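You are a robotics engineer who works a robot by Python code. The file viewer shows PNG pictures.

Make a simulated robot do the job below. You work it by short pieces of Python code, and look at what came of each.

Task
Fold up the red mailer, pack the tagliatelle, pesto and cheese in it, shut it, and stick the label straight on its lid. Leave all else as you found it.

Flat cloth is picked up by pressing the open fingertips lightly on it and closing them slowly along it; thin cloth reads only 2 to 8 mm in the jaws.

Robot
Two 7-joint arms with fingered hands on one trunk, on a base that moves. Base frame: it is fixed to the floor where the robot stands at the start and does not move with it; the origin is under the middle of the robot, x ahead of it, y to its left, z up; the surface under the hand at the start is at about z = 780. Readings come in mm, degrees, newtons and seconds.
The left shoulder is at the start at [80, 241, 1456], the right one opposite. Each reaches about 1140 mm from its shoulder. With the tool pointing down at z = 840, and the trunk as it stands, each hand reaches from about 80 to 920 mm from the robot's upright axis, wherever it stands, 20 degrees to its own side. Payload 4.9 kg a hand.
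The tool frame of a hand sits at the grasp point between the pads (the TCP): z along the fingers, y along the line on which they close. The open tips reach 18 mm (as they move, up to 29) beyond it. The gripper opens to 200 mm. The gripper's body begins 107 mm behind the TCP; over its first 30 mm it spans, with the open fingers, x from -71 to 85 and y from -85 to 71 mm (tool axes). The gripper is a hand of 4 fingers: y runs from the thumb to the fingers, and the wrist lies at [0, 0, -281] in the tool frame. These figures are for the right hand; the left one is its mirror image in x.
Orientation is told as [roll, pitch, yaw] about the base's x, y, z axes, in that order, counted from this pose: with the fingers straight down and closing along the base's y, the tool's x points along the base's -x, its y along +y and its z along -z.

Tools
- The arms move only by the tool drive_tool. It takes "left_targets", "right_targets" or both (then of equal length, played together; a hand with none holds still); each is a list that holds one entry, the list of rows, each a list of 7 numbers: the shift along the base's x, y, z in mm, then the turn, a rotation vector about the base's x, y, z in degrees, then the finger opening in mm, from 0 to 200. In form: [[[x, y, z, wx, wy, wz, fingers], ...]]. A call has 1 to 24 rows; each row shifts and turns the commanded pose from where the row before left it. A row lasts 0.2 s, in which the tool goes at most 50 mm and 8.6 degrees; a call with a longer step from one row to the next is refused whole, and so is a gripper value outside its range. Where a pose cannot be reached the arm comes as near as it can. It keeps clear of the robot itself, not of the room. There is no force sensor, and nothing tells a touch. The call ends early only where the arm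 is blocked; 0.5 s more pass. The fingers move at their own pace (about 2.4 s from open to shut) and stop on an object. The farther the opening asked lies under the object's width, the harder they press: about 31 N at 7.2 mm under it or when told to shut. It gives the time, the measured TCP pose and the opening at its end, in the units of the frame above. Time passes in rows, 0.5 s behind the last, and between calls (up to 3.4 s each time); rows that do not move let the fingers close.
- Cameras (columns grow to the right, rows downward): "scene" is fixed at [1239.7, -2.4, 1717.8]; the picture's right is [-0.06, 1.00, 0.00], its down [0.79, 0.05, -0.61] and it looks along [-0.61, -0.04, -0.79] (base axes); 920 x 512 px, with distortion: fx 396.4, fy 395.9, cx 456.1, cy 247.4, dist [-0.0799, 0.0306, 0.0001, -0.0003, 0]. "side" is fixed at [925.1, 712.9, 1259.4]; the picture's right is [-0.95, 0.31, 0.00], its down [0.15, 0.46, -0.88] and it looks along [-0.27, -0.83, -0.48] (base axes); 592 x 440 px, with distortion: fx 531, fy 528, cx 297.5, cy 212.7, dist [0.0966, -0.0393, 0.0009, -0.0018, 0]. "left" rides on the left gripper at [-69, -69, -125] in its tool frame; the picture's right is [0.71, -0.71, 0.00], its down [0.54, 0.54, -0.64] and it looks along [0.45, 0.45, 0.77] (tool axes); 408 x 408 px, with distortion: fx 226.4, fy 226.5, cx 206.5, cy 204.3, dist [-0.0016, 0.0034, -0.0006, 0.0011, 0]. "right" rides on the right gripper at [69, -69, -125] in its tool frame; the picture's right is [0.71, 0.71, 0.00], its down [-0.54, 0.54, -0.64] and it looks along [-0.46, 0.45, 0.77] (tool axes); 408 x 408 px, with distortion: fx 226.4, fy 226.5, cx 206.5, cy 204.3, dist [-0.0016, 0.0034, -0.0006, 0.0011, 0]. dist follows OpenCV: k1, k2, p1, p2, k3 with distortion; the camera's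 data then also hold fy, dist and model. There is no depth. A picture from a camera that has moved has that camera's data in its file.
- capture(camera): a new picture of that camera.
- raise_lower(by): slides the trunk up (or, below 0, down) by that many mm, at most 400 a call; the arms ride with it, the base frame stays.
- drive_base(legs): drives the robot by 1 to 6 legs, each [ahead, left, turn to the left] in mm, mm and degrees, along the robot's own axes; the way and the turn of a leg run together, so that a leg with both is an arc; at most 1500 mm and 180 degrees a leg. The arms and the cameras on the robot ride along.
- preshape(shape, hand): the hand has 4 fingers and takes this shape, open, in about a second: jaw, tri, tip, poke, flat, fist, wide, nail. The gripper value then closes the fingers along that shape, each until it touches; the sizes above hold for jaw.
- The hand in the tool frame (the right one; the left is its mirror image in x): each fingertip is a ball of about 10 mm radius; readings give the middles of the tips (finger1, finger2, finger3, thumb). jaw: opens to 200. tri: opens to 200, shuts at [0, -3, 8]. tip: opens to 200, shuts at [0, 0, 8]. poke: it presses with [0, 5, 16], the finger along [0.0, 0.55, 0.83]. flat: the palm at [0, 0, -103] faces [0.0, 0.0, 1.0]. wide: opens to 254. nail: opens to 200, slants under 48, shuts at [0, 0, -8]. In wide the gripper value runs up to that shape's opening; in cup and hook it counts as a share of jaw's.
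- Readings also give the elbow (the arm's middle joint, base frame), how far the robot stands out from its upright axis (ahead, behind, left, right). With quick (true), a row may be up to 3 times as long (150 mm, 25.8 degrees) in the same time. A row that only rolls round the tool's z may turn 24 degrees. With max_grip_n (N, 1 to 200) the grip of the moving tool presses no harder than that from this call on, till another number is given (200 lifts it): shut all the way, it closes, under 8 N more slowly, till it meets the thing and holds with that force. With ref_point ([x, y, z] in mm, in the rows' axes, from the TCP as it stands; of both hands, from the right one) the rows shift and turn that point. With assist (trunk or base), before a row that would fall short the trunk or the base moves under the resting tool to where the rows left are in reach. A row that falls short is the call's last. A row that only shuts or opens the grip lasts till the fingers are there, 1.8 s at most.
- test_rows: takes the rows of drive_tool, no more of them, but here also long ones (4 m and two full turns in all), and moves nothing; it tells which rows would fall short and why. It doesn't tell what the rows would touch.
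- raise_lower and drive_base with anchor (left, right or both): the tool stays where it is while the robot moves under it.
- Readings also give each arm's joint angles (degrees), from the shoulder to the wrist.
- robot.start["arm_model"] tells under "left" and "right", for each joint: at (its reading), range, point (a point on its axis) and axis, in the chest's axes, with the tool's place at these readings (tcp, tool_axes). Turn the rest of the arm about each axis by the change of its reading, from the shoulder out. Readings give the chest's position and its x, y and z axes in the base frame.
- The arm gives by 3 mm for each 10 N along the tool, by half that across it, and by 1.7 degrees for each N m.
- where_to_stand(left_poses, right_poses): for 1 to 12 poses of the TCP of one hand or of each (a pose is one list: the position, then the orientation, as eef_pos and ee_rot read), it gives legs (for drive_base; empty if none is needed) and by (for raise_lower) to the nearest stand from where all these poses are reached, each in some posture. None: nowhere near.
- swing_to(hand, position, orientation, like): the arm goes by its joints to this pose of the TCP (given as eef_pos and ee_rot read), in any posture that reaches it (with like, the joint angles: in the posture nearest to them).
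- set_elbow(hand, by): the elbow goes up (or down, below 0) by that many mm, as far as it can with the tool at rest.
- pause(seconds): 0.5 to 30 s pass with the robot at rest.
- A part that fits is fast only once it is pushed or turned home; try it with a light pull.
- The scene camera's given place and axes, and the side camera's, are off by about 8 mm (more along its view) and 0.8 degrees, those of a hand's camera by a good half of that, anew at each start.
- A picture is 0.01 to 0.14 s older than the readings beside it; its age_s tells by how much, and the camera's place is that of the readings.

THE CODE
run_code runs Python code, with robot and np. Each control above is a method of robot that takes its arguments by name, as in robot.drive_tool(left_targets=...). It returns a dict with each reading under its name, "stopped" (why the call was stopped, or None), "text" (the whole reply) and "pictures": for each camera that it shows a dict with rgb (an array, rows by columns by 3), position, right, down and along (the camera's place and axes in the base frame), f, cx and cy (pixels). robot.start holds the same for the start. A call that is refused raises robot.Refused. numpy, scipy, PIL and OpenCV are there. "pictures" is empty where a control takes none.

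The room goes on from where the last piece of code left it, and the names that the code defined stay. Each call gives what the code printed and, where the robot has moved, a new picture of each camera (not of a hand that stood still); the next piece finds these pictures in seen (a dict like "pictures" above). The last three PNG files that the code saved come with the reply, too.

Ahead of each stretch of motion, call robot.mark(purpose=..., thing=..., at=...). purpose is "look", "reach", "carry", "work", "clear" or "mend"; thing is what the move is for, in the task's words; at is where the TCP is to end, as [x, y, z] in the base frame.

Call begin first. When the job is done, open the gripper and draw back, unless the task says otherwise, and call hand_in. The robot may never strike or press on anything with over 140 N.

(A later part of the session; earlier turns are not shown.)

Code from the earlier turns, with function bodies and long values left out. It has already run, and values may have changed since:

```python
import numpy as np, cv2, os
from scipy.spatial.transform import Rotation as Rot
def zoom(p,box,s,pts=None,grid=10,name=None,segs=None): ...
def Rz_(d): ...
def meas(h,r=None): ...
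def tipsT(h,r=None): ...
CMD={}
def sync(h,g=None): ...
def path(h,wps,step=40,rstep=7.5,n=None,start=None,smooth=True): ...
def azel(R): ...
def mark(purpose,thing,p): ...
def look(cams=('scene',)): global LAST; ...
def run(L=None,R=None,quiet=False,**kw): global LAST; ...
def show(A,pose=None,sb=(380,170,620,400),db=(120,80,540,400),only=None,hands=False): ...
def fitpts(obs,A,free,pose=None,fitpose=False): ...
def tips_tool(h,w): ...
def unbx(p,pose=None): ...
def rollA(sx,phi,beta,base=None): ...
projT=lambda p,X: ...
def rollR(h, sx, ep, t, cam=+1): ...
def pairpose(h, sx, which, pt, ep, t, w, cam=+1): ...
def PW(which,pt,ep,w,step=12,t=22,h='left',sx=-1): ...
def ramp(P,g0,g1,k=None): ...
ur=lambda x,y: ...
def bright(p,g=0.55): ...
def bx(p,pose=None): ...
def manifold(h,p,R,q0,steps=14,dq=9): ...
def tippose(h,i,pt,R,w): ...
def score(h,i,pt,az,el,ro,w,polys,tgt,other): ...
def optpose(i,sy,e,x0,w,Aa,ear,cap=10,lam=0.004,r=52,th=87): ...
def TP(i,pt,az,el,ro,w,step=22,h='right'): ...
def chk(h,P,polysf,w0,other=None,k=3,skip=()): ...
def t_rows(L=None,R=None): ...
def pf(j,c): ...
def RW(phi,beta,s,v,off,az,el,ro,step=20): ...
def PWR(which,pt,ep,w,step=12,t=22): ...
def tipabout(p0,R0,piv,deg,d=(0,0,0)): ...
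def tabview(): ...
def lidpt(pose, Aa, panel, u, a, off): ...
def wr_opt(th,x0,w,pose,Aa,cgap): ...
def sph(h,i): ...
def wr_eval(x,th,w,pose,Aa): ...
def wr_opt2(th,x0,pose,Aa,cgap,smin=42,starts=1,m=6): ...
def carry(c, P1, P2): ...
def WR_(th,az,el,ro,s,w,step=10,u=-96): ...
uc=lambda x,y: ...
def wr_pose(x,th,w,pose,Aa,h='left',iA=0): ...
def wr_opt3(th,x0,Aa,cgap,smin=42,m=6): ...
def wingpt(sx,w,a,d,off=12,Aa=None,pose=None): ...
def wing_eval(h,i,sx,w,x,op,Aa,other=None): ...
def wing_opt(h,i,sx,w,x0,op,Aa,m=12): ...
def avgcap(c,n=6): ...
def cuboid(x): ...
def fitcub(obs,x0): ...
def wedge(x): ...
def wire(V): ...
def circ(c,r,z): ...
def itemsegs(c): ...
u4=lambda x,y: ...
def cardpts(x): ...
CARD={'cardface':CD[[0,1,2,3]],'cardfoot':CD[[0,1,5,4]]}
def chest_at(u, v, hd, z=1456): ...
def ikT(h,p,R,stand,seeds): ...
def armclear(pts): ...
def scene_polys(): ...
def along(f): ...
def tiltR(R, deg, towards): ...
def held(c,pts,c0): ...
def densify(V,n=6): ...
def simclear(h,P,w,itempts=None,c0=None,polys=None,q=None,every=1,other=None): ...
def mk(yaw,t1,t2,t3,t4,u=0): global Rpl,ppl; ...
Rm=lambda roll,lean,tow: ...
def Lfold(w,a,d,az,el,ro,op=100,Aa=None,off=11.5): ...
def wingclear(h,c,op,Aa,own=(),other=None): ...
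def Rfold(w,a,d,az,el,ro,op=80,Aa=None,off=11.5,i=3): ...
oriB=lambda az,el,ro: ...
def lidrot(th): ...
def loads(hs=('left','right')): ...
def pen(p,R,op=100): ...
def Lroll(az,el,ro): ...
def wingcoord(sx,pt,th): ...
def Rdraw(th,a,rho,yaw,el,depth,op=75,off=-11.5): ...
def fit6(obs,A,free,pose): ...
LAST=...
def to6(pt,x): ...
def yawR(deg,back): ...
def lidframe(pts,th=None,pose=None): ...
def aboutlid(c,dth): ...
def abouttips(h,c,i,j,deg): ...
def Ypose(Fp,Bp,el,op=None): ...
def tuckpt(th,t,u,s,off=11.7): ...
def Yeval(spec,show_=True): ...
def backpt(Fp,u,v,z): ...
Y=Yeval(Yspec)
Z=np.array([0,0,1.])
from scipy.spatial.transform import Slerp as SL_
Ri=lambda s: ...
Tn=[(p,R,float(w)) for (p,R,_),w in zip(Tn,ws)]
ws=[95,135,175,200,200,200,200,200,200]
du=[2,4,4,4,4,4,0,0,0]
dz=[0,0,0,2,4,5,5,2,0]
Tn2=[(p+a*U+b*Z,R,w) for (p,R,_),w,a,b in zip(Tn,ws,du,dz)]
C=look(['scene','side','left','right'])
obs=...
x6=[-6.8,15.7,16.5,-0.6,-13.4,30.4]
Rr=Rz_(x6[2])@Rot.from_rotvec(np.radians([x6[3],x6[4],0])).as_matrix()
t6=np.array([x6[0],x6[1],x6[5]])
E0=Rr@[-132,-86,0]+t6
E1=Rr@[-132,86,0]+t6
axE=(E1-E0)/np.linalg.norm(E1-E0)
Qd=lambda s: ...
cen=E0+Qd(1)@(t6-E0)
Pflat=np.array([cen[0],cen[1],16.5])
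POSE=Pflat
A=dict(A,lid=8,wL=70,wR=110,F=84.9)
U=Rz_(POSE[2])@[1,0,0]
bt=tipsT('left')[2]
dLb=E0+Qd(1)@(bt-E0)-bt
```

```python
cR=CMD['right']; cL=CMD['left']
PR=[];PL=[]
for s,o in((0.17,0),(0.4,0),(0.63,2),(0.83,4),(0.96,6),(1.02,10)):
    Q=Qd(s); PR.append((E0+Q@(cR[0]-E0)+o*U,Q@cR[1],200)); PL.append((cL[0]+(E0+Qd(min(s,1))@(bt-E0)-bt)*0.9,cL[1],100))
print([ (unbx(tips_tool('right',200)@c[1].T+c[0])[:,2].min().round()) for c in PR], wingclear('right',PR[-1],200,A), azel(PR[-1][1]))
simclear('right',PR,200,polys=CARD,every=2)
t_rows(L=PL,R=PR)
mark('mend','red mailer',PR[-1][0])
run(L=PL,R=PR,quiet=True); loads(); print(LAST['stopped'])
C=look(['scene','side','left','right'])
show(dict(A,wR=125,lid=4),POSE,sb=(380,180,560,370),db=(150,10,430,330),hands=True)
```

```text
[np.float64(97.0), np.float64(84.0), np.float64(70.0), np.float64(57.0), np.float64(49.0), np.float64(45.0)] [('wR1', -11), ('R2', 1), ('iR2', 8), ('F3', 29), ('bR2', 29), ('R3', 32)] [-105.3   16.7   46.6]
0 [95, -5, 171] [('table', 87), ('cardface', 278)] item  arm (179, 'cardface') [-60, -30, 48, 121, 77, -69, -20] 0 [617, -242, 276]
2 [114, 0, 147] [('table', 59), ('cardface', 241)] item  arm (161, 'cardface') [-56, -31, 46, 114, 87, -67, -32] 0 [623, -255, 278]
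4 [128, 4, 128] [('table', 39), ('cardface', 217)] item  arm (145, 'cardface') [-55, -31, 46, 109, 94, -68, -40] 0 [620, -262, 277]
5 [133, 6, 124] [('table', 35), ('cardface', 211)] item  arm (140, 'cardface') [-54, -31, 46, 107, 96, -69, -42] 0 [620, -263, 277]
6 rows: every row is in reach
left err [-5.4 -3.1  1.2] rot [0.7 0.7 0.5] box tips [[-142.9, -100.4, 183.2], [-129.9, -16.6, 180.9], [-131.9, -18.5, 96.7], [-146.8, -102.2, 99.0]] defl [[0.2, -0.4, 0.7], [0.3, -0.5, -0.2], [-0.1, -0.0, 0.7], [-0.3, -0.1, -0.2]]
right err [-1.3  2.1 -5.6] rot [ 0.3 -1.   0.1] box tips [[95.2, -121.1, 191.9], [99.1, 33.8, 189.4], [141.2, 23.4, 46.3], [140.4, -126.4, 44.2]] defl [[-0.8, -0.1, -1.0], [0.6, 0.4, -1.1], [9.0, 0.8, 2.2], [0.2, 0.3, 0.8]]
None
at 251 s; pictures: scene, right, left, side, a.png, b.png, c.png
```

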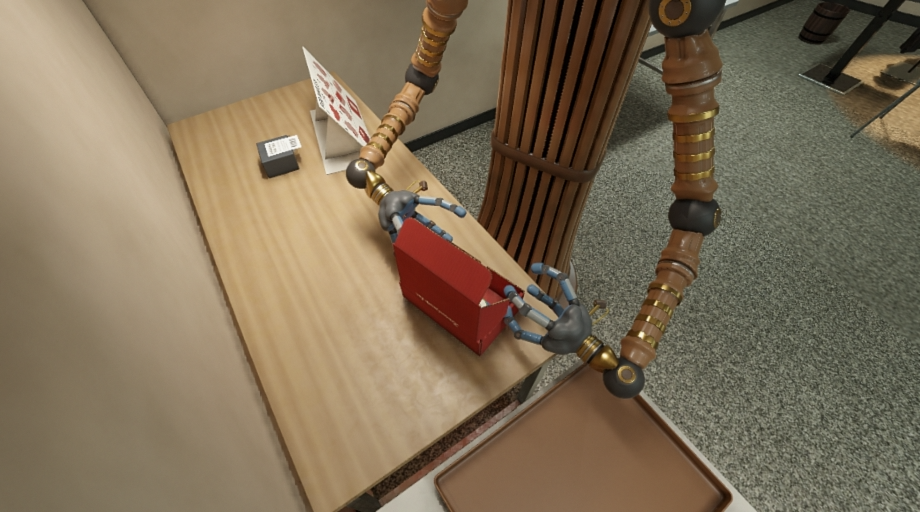

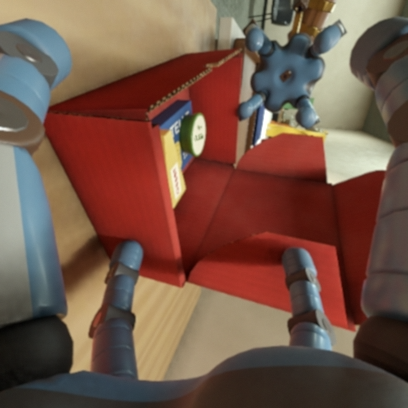

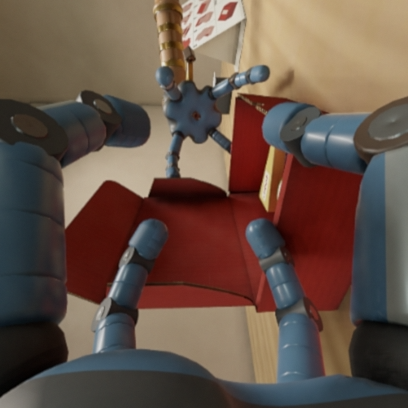

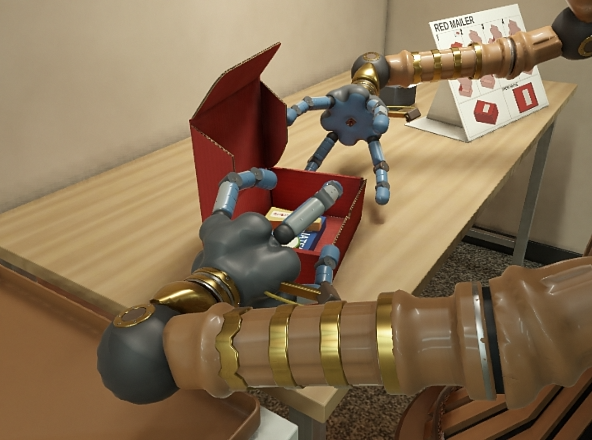

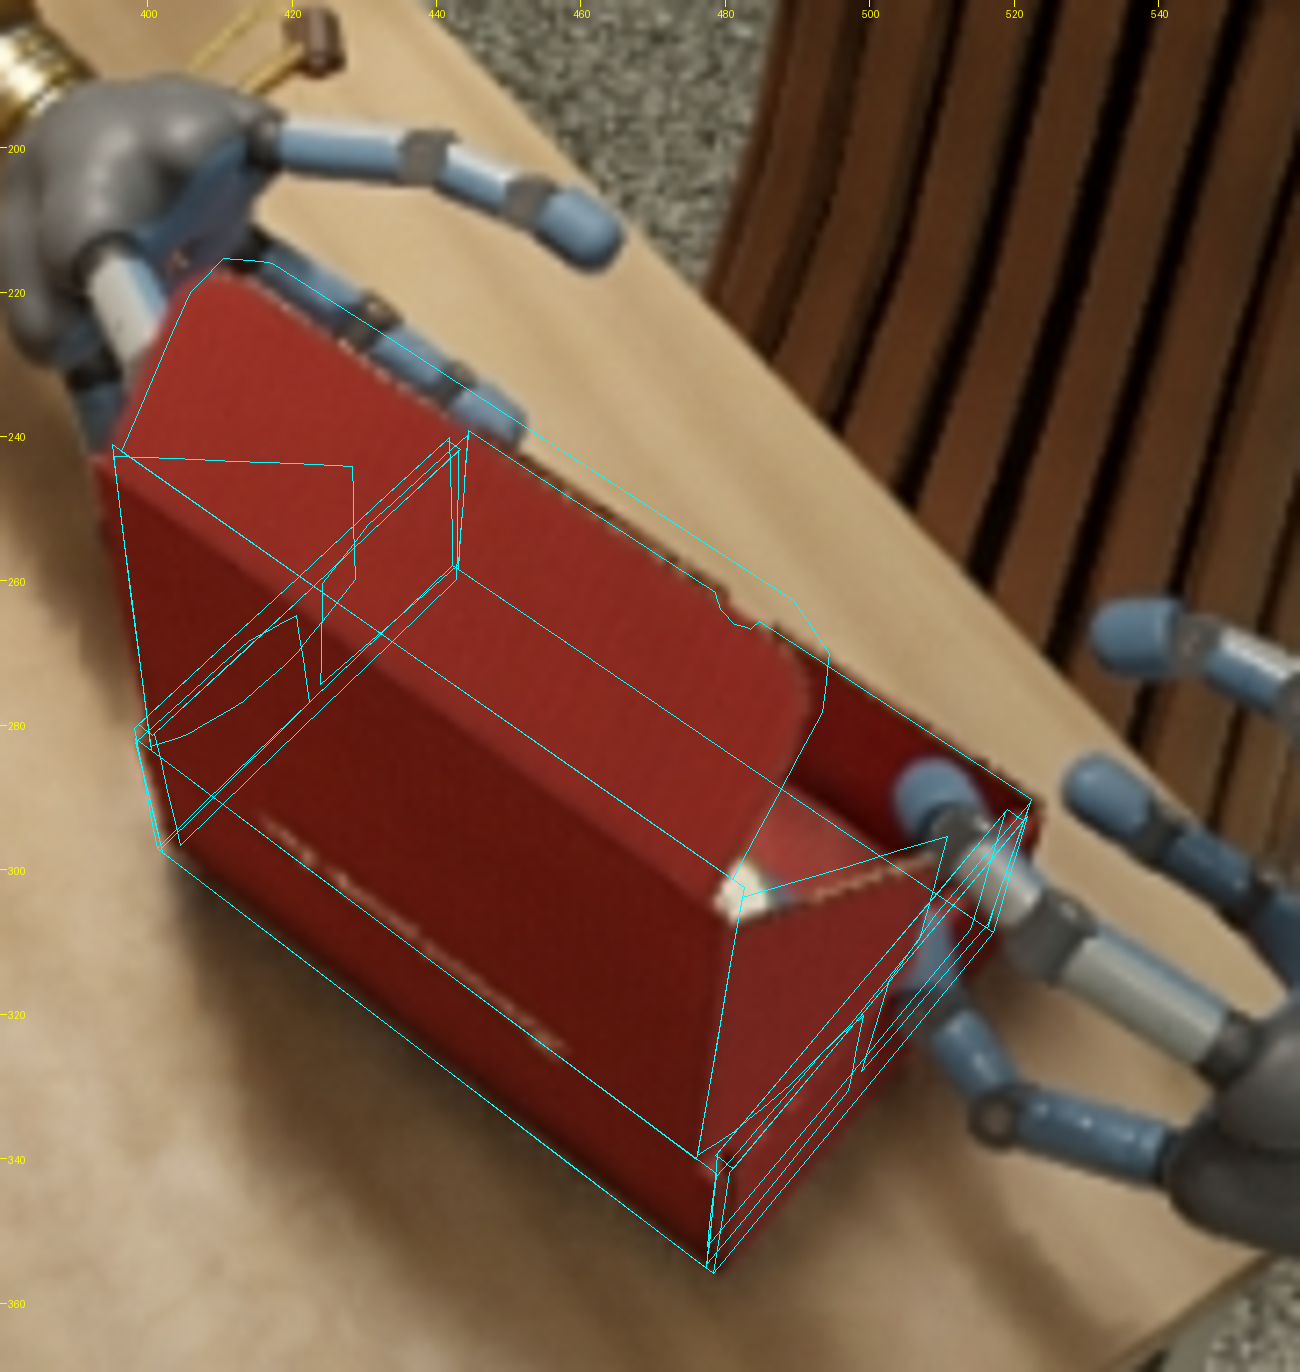

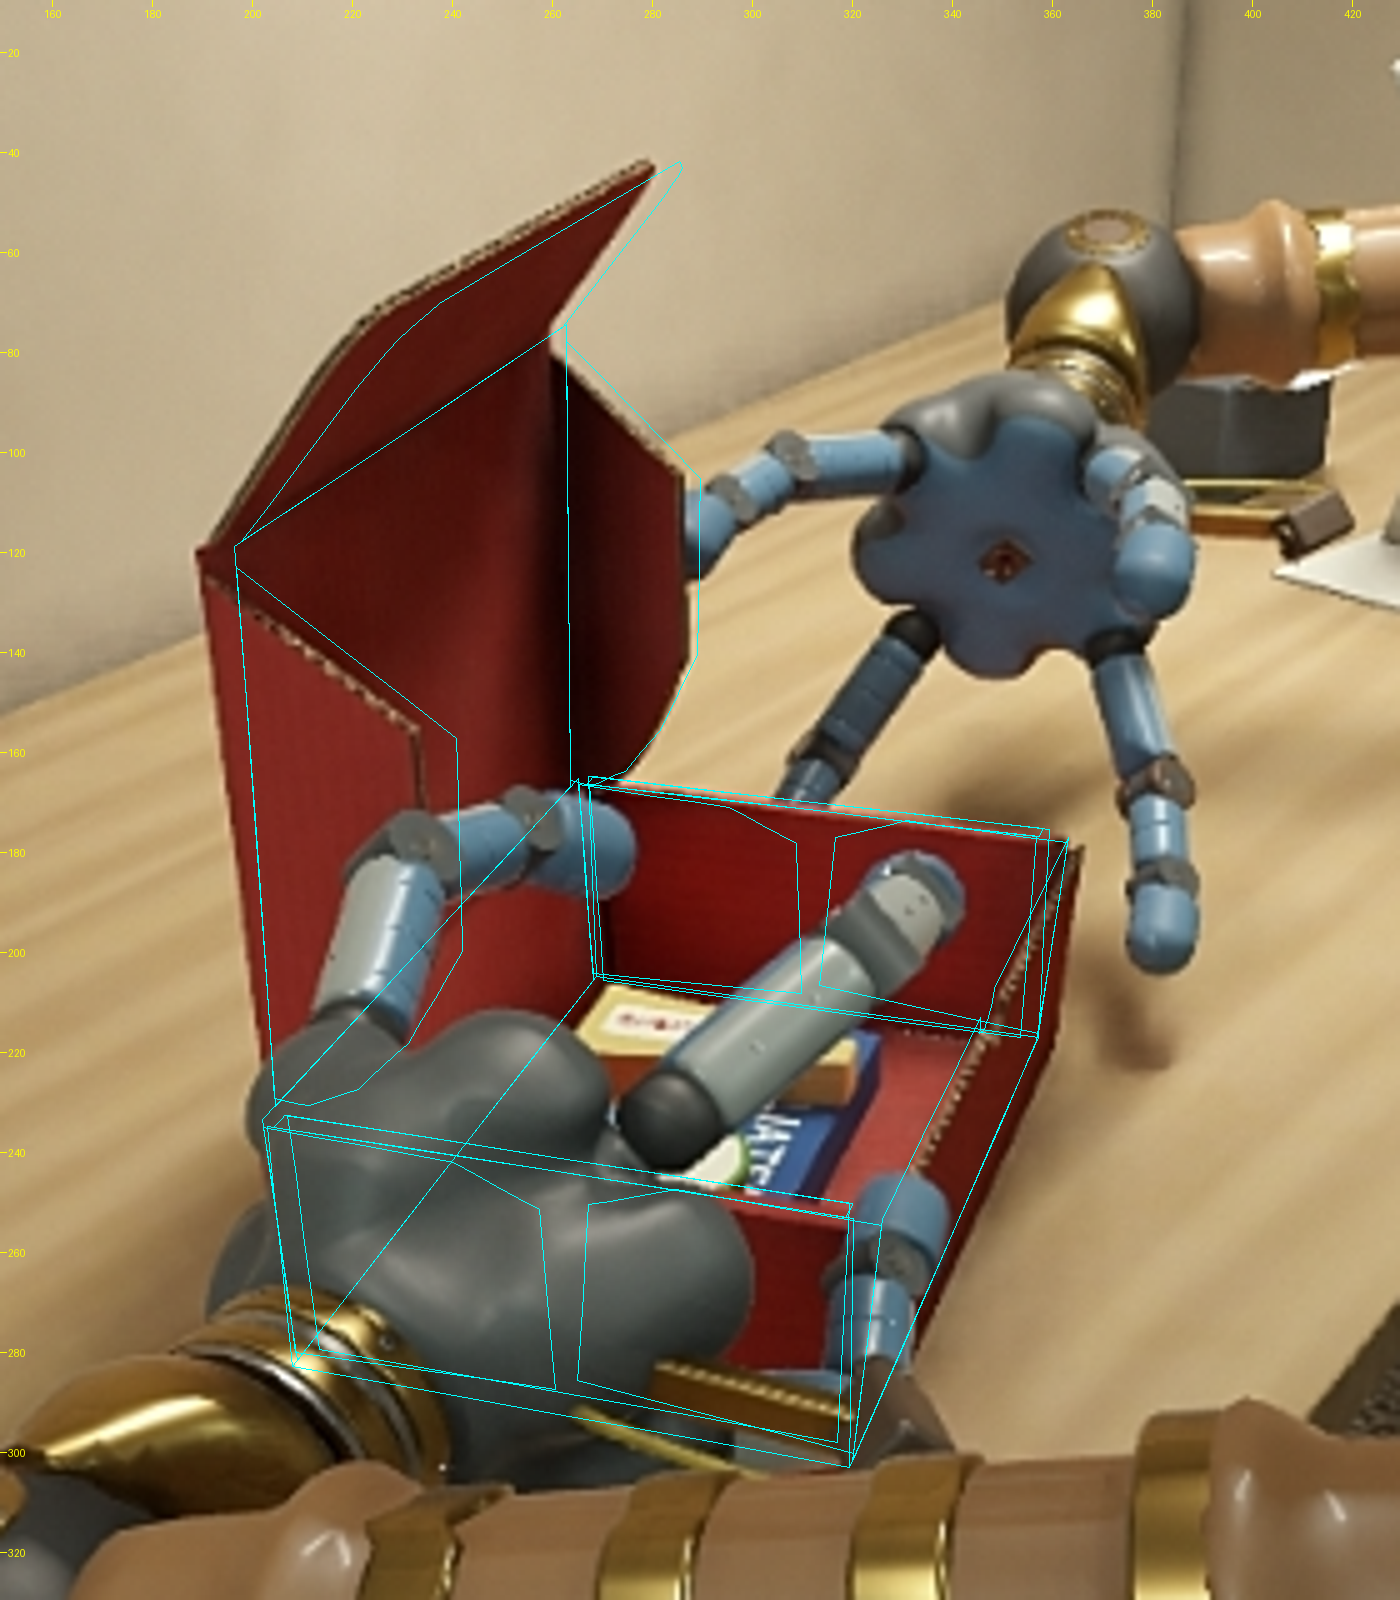

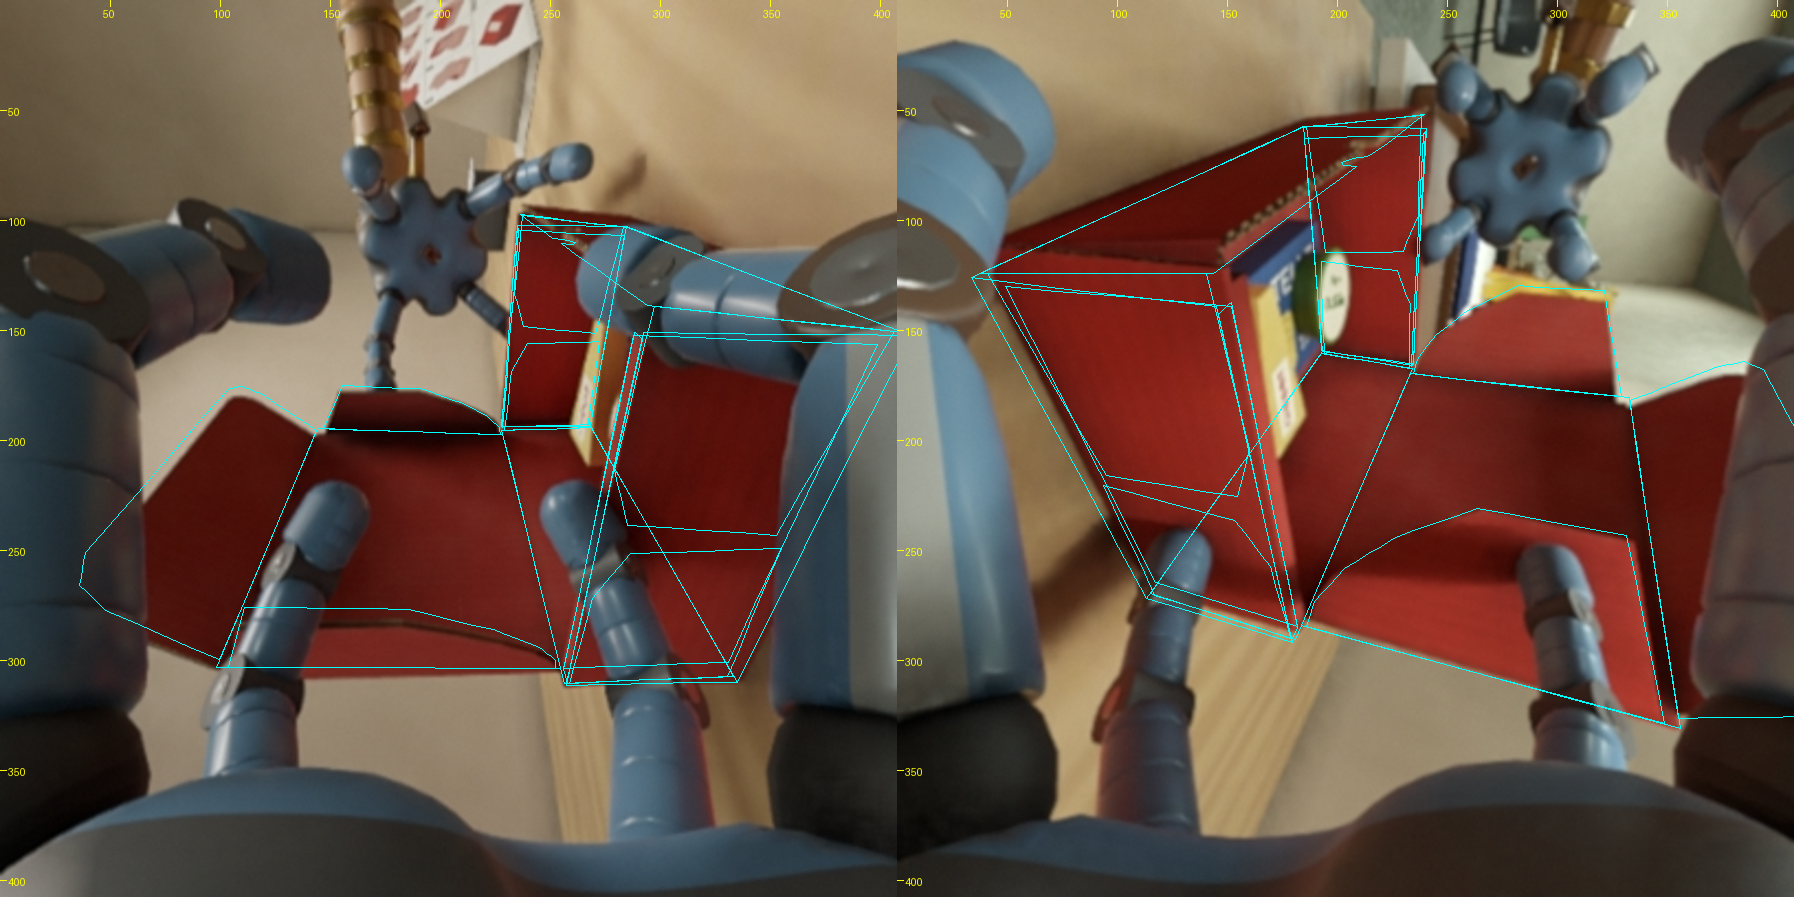

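```python
obs=[('side','lid',(-121,337.5),np.array([189,120])),('side','lid',(121,337.5),np.array([259.5,75])),('side','wR',(196,305),np.array([286,104.5])),('side','F',(129,-169),np.array([366,179])),('side','wL',(-196,305),np.array([233,155.5])),
('scene','base',(-132,86),np.array([478.7,355.7])),('scene','lid',(121,337.5),np.array([392.5,243])),('scene','F',(-129,-169),np.array([523.5,290.8])),('scene','base',(132,86),np.array([402,296.5])),('scene','lid',(-121,337.5),np.array([480.5,306])),
('left','lid',(121,337.5),np.array([144,197])),('left','F',(129,-169),np.array([237,94])),('left','lid',(121,170),np.array([228,197])),('left','wL',(-196,245),np.array([185,283.5])),
('right','wR',(196,245),np.array([265.5,231.5])),('right','wR',(196,305),np.array([335,246])),('right','lid',(121,337.5),np.array([356,331])),('right','wL',(-196,245),np.array([279,133.5])),('right','wL',(-196,305),np.array([324,136])),('right','F',(129,-169),np.array([146,110]))]
fit6(obs,dict(A,wR=125,wL=70,lid=2),['lid','wL','wR','F'],POSE)
A1,P1=fitpts(obs,dict(A,wR=125,wL=70,lid=2),['lid','wL','wR','F'],fitpose=True)
POSE=np.array(P1); A=dict(A1)
U=Rz_(POSE[2])@[1,0,0]; V=Rz_(POSE[2])@[0,1,0]
loads(); print(azel(meas('left')[1])+[POSE[2],0,0],azel(meas('right')[1])+[POSE[2],0,0])
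def Hdraw(h,th,a,rho,yaw,el,depth,op=75,off=-11.5):
    s=1 if h=='right' else -1
    R=lidrot(th-2)@oriB(-s*yaw,el,s*rho)
    return (tippose(h,1,lidpt(POSE,dict(A,lid=th),'lid',s*depth,a,off),R,op),R,op)
for h in('left','right'):
    s=1 if h=='right' else -1
    for off in(-19,-11.5):
        c=Hdraw(h,10,141,35,102,8,107,off=off); tp=tips_tool(h,75)@c[1].T+c[0]
        print(h,off,'UF',wingcoord(s,tp[0],10),'LF',wingcoord(s,tp[3],10),lidframe(tp,10).tolist(),c[0].round(),azel(c[1]))
```

```text
{'lid': 1.9, 'wL': 70.6, 'wR': 124.0, 'F': 81.6} u,v,yaw,rx,ry,z [-4.9 16.7 15.4 -0.1 -0.4 -0.1] [ 0.1 -0.5  0.  -0.9  1.  -0.8  0.4 -0.9  0.6  0.7 -1.2  1.3  1.5 -0.2  0.4  0.3 -0.3 -0.1 -0.2  0.6 -0.2  0.3 -0.5 -0.7 -0.1 -0.2 -1.3  0.   0.7  0.1 -1.8
 -0.9 -2.   0.1  2.9 -0.4 -3.4  0.7 -0.3  0.3]
{'lid': 1.8, 'wL': 70.8, 'wR': 123.4, 'F': 81.9} [-6.6 16.5 15.4] [ 0.2 -1.5  0.2 -0.5  1.5 -0.7 -0.  -0.1  0.7 -0.4 -0.7  1.6  1.5 -0.2  0.7  0.5  0.1  0.4 -0.2  0.2  0.1  0.1  0.3 -0.3  0.3  0.  -3.   0.3  0.3 -0.2 -2.
 -0.8 -2.6  0.1  3.8 -0.4 -2.4  0.8 -0.9  0.3]
left err [-5.4 -3.1  1.2] rot [0.7 0.7 0.5] box tips [[-137.7, -104.1, 183.2], [-126.3, -20.1, 180.9], [-128.3, -22.0, 96.7], [-141.6, -106.0, 99.0]] defl [[0.2, -0.4, 0.7], [0.3, -0.5, -0.2], [-0.1, -0.0, 0.7], [-0.3, -0.1, -0.2]]
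right err [-1.3  2.1 -5.6] rot [ 0.3 -1.   0.1] box tips [[100.7, -120.2, 191.9], [101.7, 34.7, 189.4], [143.9, 25.2, 46.3], [146.0, -124.7, 44.2]] defl [[-0.8, -0.1, -1.0], [0.6, 0.4, -1.1], [9.0, 0.8, 2.2], [0.2, 0.3, 0.8]]
[ 98.39   1.8  -46.5 ] [-90.01  17.7   46.5 ]
left -19 UF [129.4  43.9 103. ] LF [63.9 30.9 96.5] [[-122.3, 129.4, 45.4], [-107.0, 141.0, -19.0], [-113.6, 75.5, -32.3], [-128.9, 63.9, 32.0]] [-146.   50.  186.] [ 85.4   9.6 -27.1]
left -11.5 UF [129.4  51.6 101.1] LF [63.9 38.7 95.2] [[-122.3, 129.4, 52.9], [-107.0, 141.0, -11.5], [-113.6, 75.5, -24.8], [-128.9, 63.9, 39.5]] [-144.   43.  185.] [ 85.4   9.6 -27.1]
right -19 UF [129.4  43.9 103. ] LF [63.9 30.9 96.5] [[122.3, 129.4, 45.4], [107.0, 141.0, -19.0], [113.6, 75.5, -32.3], [128.9, 63.9, 32.0]] [ 96. 117. 186.] [-116.2    9.6   27.1]
right -11.5 UF [129.4  51.6 101.1] LF [63.9 38.7 95.2] [[122.3, 129.4, 52.9], [107.0, 141.0, -11.5], [113.6, 75.5, -24.8], [128.9, 63.9, 39.5]] [ 98. 110. 185.] [-116.2    9.6   27.1]
at 251 s; pictures: none, as the robot has not moved
```

```python
A2=dict(A,lid=9,wL=71,wR=76)
preR=Hdraw('right',9,141,35,102,8,146,off=-28); preL=Hdraw('left',9,141,35,102,8,146,off=-28)
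sync('right',200); cR=CMD['right']; cL=CMD['left']
def sl2(Ra,Rb,s): return SL_([0,1],Rot.from_matrix(np.array([Ra,Rb])))(s).as_matrix()
PR=path('right',[(cR[0]+52*U+4*V+14*Z,sl2(cR[1],preR[1],0.2),75,24),(bx([186,20,165]),sl2(cR[1],preR[1],0.6),75,26),(preR[0]+10*U-8*V,preR[1],75,26),(preR[0],preR[1],75,14)])
pl=meas('left')[0]
PL=path('left',[(pl-26*U+16*Z-3*V,cL[1],100,15),(pl-56*U+32*Z+8*V,sl2(cL[1],preL[1],0.3),90,24),(preL[0]-22*U-34*V,sl2(cL[1],preL[1],0.85),75,34),(preL[0],preL[1],75,20)],start=(pl,cL[1],100))
print(len(PR),len(PL))
PL=[cL]*2+PL
w=200
for c in PR:
    w=max(c[2],w-12); print('R',w,unbx(c[0]).round().tolist(),wingclear('right',c,w,A2)[:3])
w=100
for c in PL[2:]:
    w=max(c[2],w-12); print('L',w,unbx(c[0]).round().tolist(),wingclear('left',c,w,A2)[:3])
simclear('right',PR,120,polys=CARD,every=2); simclear('left',PL,90,polys=CARD,every=2)
t_rows(L=PL,R=PR)
```

```text
9 9
R 188 [160.0, -48.0, 123.0] [('wR1', -11), ('R2', 29), ('iR2', 36)]
R 176 [179.0, -45.0, 129.0] [('wR1', 4), ('R2', 45), ('table', 48)]
R 164 [185.0, -35.0, 137.0] [('wR1', 11), ('R2', 46), ('bR2', 47)]
R 152 [186.0, -14.0, 148.0] [('wR1', 16), ('lid1', 40), ('bR2', 44)]
R 140 [186.0, 10.0, 160.0] [('wR1', 22), ('lid1', 31), ('tuck1', 43)]
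R 128 [185.0, 32.0, 171.0] [('wR1', 26), ('lid1', 27), ('tuck1', 37)]
R 116 [181.0, 56.0, 182.0] [('wR0', 26), ('wR1', 29), ('lid1', 29)]
R 104 [175.0, 73.0, 188.0] [('wR0', 25), ('wR1', 31), ('lid1', 31)]
R 92 [165.0, 80.0, 188.0] [('wR0', 18), ('lid1', 28), ('wR1', 28)]
L 100 [-152.0, -66.0, 147.0] [('wL1', 5), ('L2', 8), ('bL2', 8)]
L 100 [-165.0, -65.0, 155.0] [('wL1', 13), ('bL2', 22), ('L2', 22)]
L 90 [-185.0, -59.0, 165.0] [('wL1', 23), ('wL2', 36), ('bL2', 47)]
L 78 [-199.0, -51.0, 174.0] [('wL1', 33), ('wL2', 38), ('bL2', 68)]
L 75 [-199.0, -22.0, 181.0] [('wL1', 26), ('wL2', 30), ('wL0', 69)]
L 75 [-193.0, 19.0, 186.0] [('wL1', 31), ('wL2', 38), ('wL0', 38)]
L 75 [-186.0, 49.0, 188.0] [('wL0', 26), ('wL1', 32), ('wL3', 34)]
L 75 [-177.0, 68.0, 188.0] [('wL0', 22), ('wL1', 29), ('lid1', 29)]
L 75 [-165.0, 80.0, 188.0] [('wL0', 15), ('wL3', 25), ('lid1', 26)]
0 [160, 12, 123] [('table', 60), ('cardface', 187)] item  arm (123, 'cardface') [-54, -32, 49, 106, 97, -72, -45] 0 [629, -263, 280]
2 [181, 32, 137] [('table', 70), ('cardface', 175)] item  arm (106, 'cardface') [-57, -31, 55, 104, 100, -78, -49] 0 [626, -247, 279]
4 [170, 75, 160] [('table', 88), ('cardface', 205)] item  arm (105, 'cardface') [-69, -27, 69, 99, 102, -84, -53] 0 [596, -203, 268]
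6 [153, 118, 182] [('table', 105), ('cardface', 250)] item  arm (108, 'cardface') [-87, -25, 87, 92, 104, -89, -58] 0 [568, -147, 267]
8 [131, 138, 188] [('table', 108), ('wall', 226)] item  arm (111, 'cardface') [-98, -26, 94, 87, 106, -88, -62] 0 [557, -112, 274]
0 [-121, -77, 139] [('tray', 39), ('table', 68)] item  arm (937, 'cardface') [76, 30, -90, 73, 116, -103, -58] 0 [-246, -468, 286]
2 [-136, -87, 147] [('tray', 47), ('cart', 71)] item  arm (944, 'cardface') [78, 31, -91, 73, 117, -104, -58] 0 [-255, -476, 291]
4 [-170, -89, 165] [('tray', 56), ('cart', 85)] item  arm (952, 'cardface') [76, 35, -90, 73, 120, -105, -61] 0 [-281, -475, 309]
6 [-193, -57, 181] [('tray', 76), ('cart', 106)] item  arm (953, 'cardface') [69, 38, -85, 70, 120, -104, -67] 0 [-304, -443, 327]
8 [-199, 15, 188] [('tray', 84), ('cart', 106)] item  arm (949, 'cardface') [55, 42, -76, 61, 120, -103, -74] 0 [-315, -370, 349]
10 [-187, 50, 188] [('tray', 89), ('cart', 110)] item  arm (944, 'cardface') [48, 43, -72, 57, 119, -102, -77] 0 [-310, -337, 355]
11 rows: every row is in reach
at 251 s; pictures: scene, side
```

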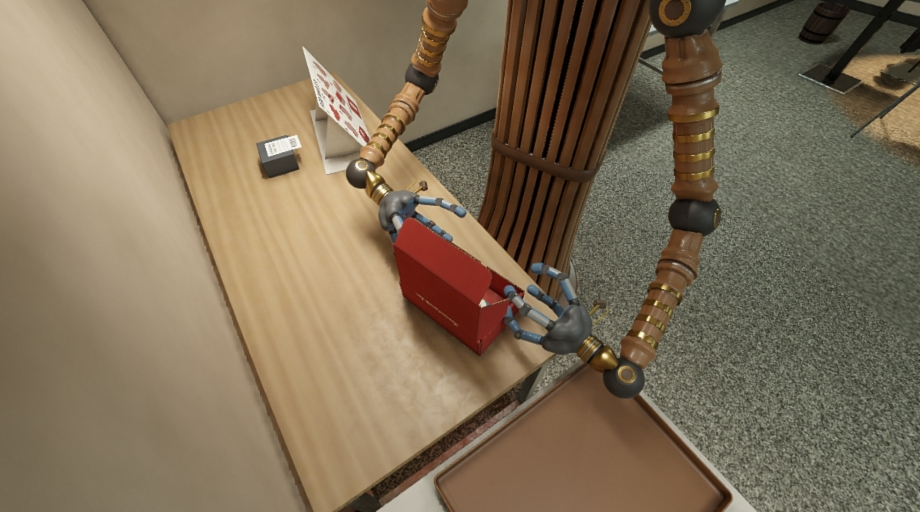

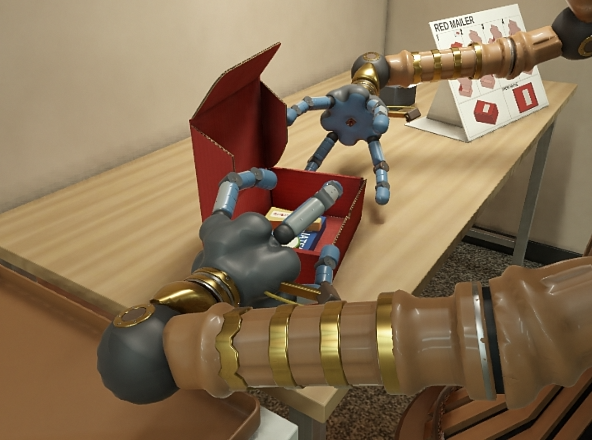

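```python
preL=Hdraw('left',9,141,35,102,8,151,off=-28)
PL=[cL]*2+path('left',[(pl-22*U+20*Z-3*V,cL[1],100,15),(pl-56*U+34*Z+8*V,sl2(cL[1],preL[1],0.3),90,24),(preL[0]-18*U-34*V,sl2(cL[1],preL[1],0.85),75,34),(preL[0],preL[1],75,20)],start=(pl,cL[1],100))
mark('mend','red mailer',preR[0])
run(L=PL,R=PR,quiet=True); loads(); print(LAST['stopped'])
C=look(['scene','side','left','right'])
show(A2,POSE,sb=(380,180,560,370),db=(150,10,430,330),hands=True)
```

```text
left err [-1.9  0.6  4. ] rot [ 0.3 -0.1  0.1] box tips [[-167.5, 38.4, 211.7], [-153.1, 100.8, 232.2], [-159.0, 121.4, 168.9], [-174.2, 59.6, 150.1]] defl [[0.6, -0.3, 0.5], [0.1, 0.2, -0.4], [-0.6, -0.0, 0.3], [-0.4, 1.0, 0.0]]
right err [-0.3 -0.6  0.1] rot [-0.1  0.4  1. ] box tips [[161.7, 37.2, 209.0], [145.4, 99.1, 227.2], [151.1, 120.1, 165.6], [166.9, 57.4, 145.7]] defl [[-0.5, 0.6, -0.1], [-0.8, -0.6, 0.2], [0.3, 0.9, 0.0], [0.5, 0.4, 0.6]]
None
at 254 s; pictures: scene, right, left, side, a.png, b.png, c.png
```

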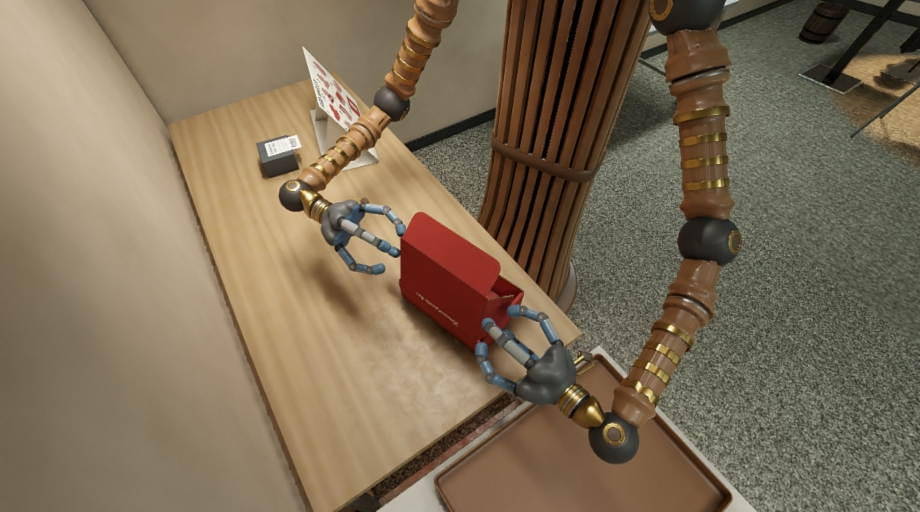

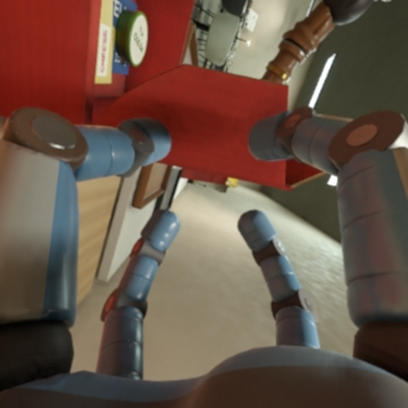

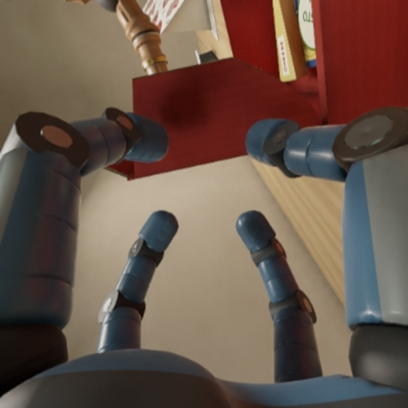

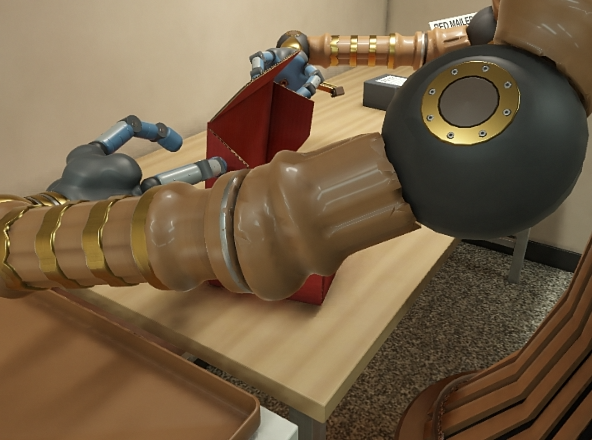

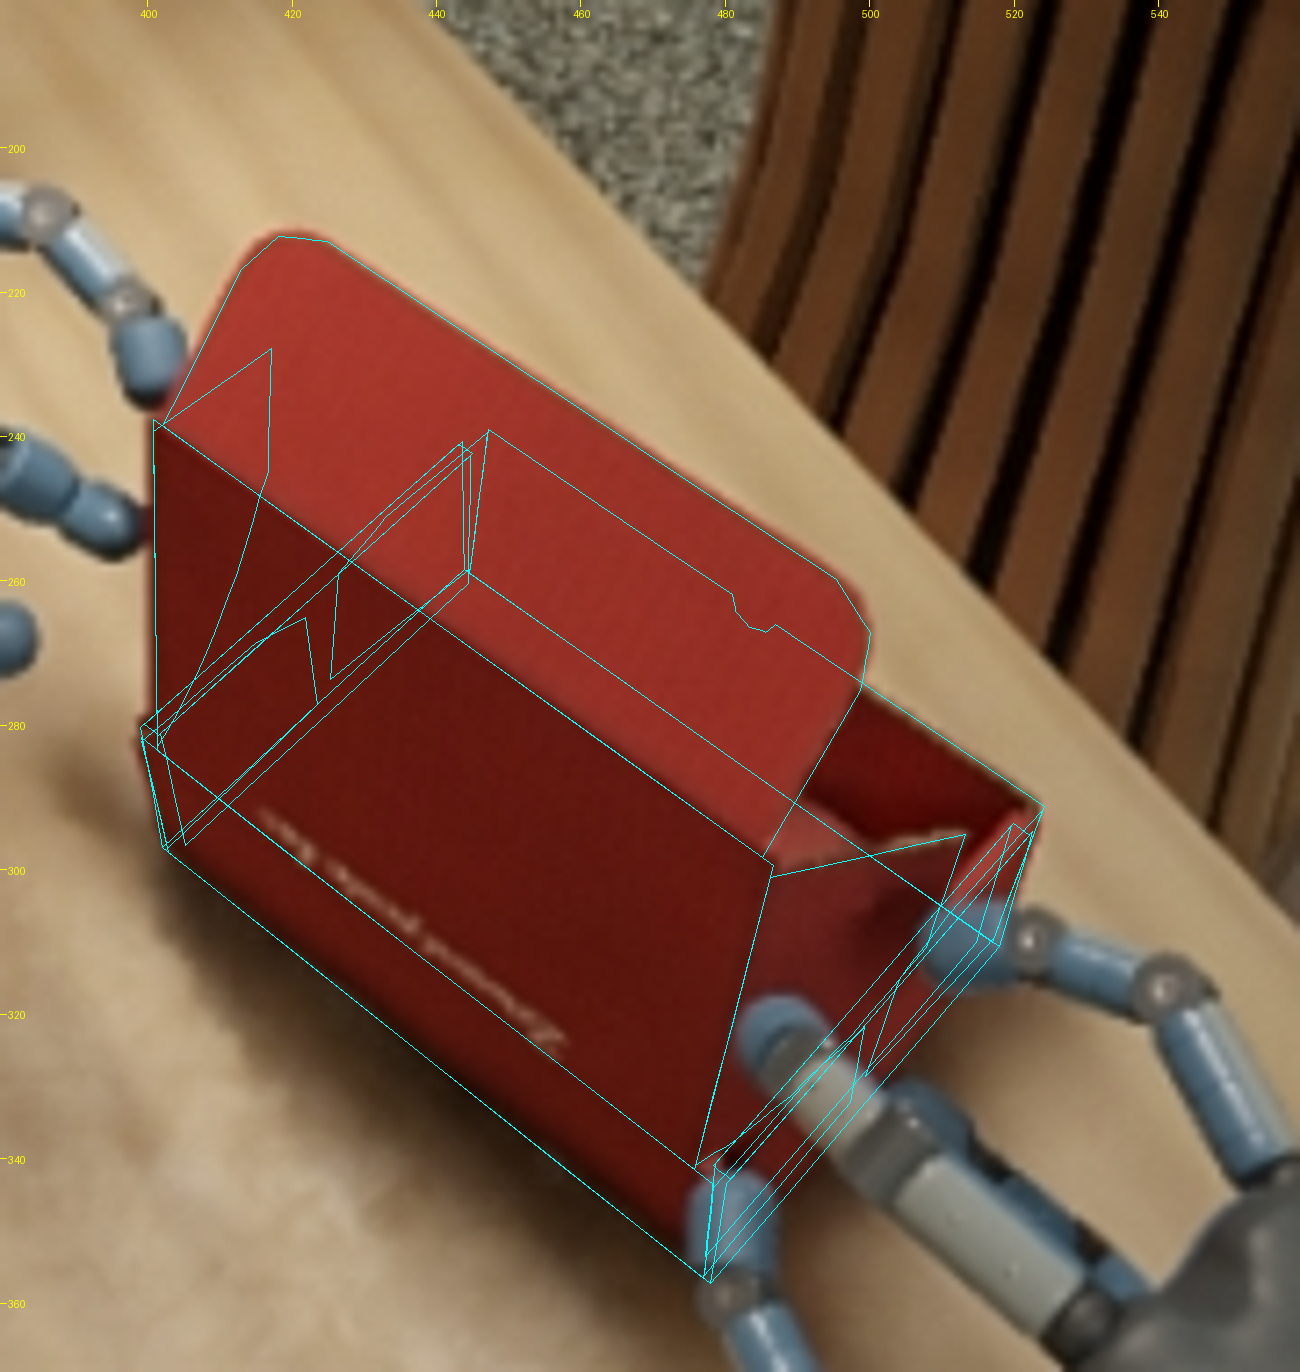

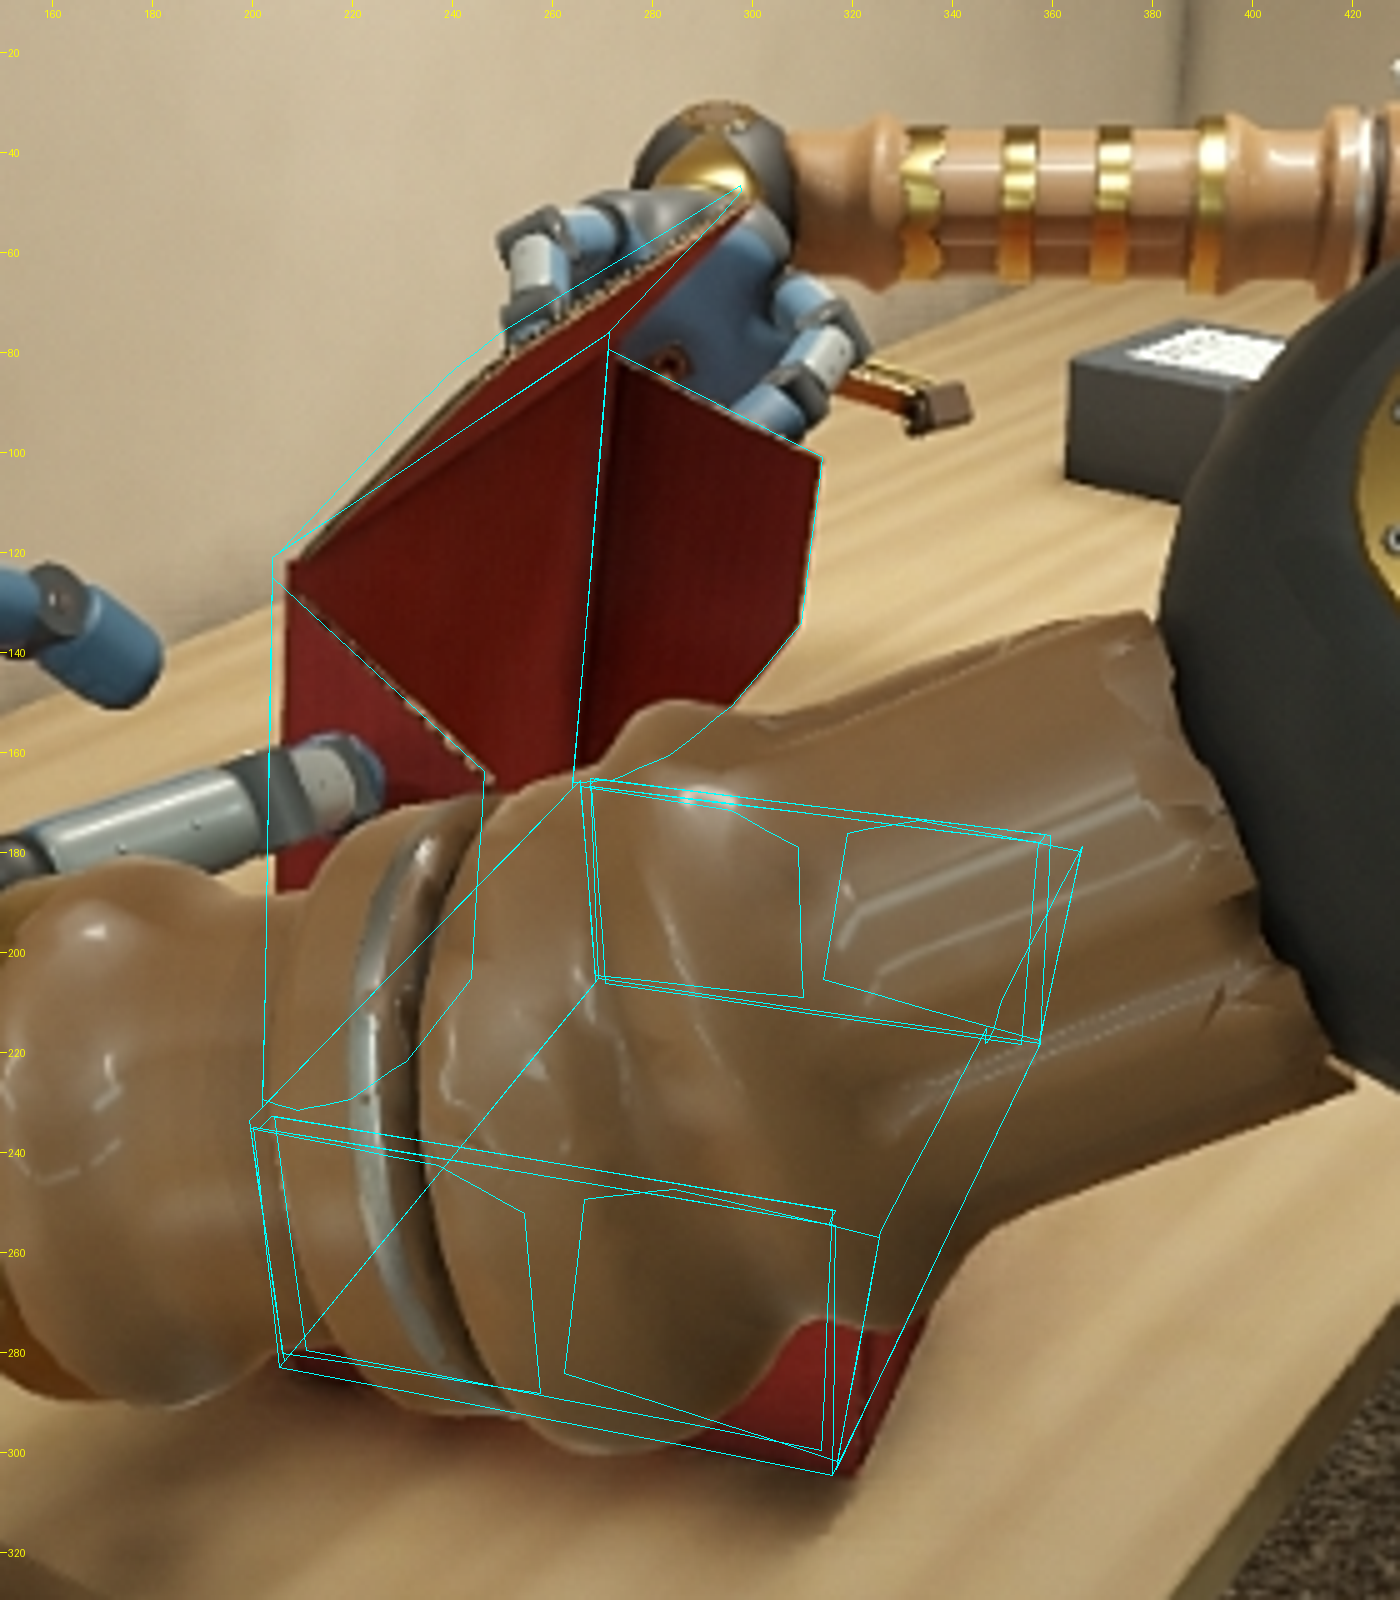

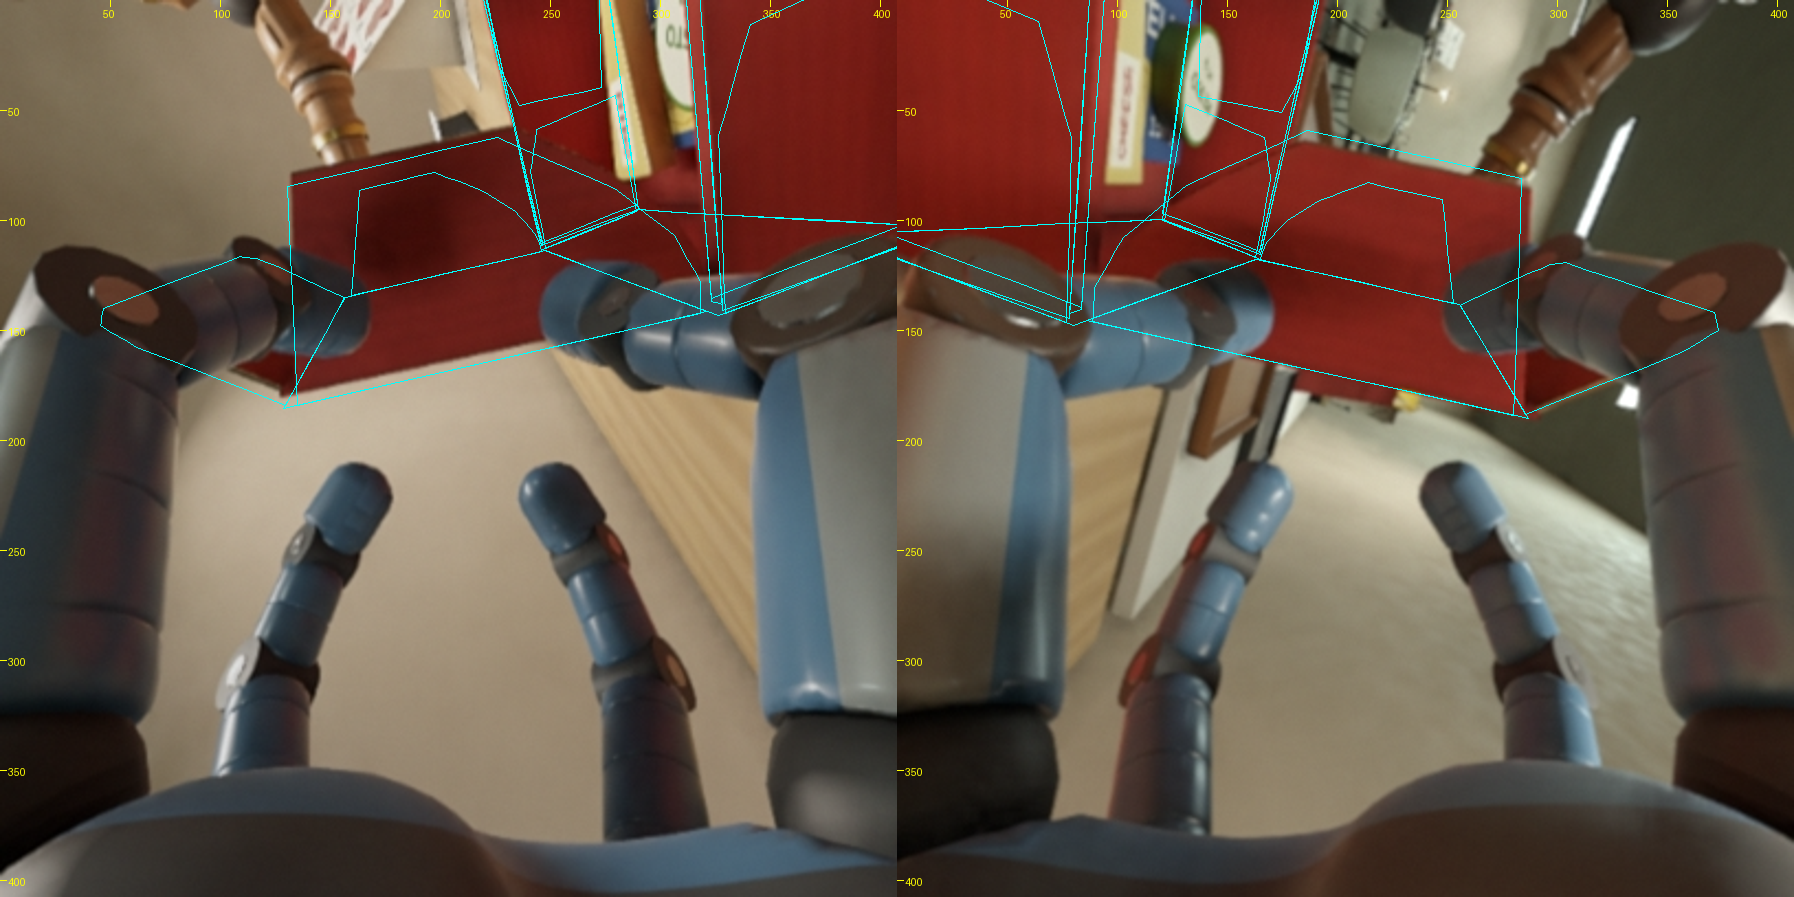

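```python
import inspect
C=look(['scene','side','left','right'])
show(A2,POSE,sb=(380,180,560,370),db=(150,10,430,330),hands=True)
loads()
```

```text
left err [-1.9  0.6  4. ] rot [ 0.3 -0.1  0.1] box tips [[-167.5, 38.4, 211.7], [-153.1, 100.8, 232.2], [-159.0, 121.4, 168.9], [-174.2, 59.6, 150.1]] defl [[0.6, -0.3, 0.5], [0.1, 0.2, -0.4], [-0.6, -0.0, 0.3], [-0.4, 1.0, 0.0]]
right err [-0.3 -0.6  0.1] rot [-0.1  0.4  1. ] box tips [[161.7, 37.2, 209.0], [145.4, 99.1, 227.2], [151.1, 120.1, 165.6], [166.9, 57.4, 145.7]] defl [[-0.5, 0.6, -0.1], [-0.8, -0.6, 0.2], [0.3, 0.9, 0.0], [0.5, 0.4, 0.6]]
at 254 s; pictures: a.png, b.png, c.png
```

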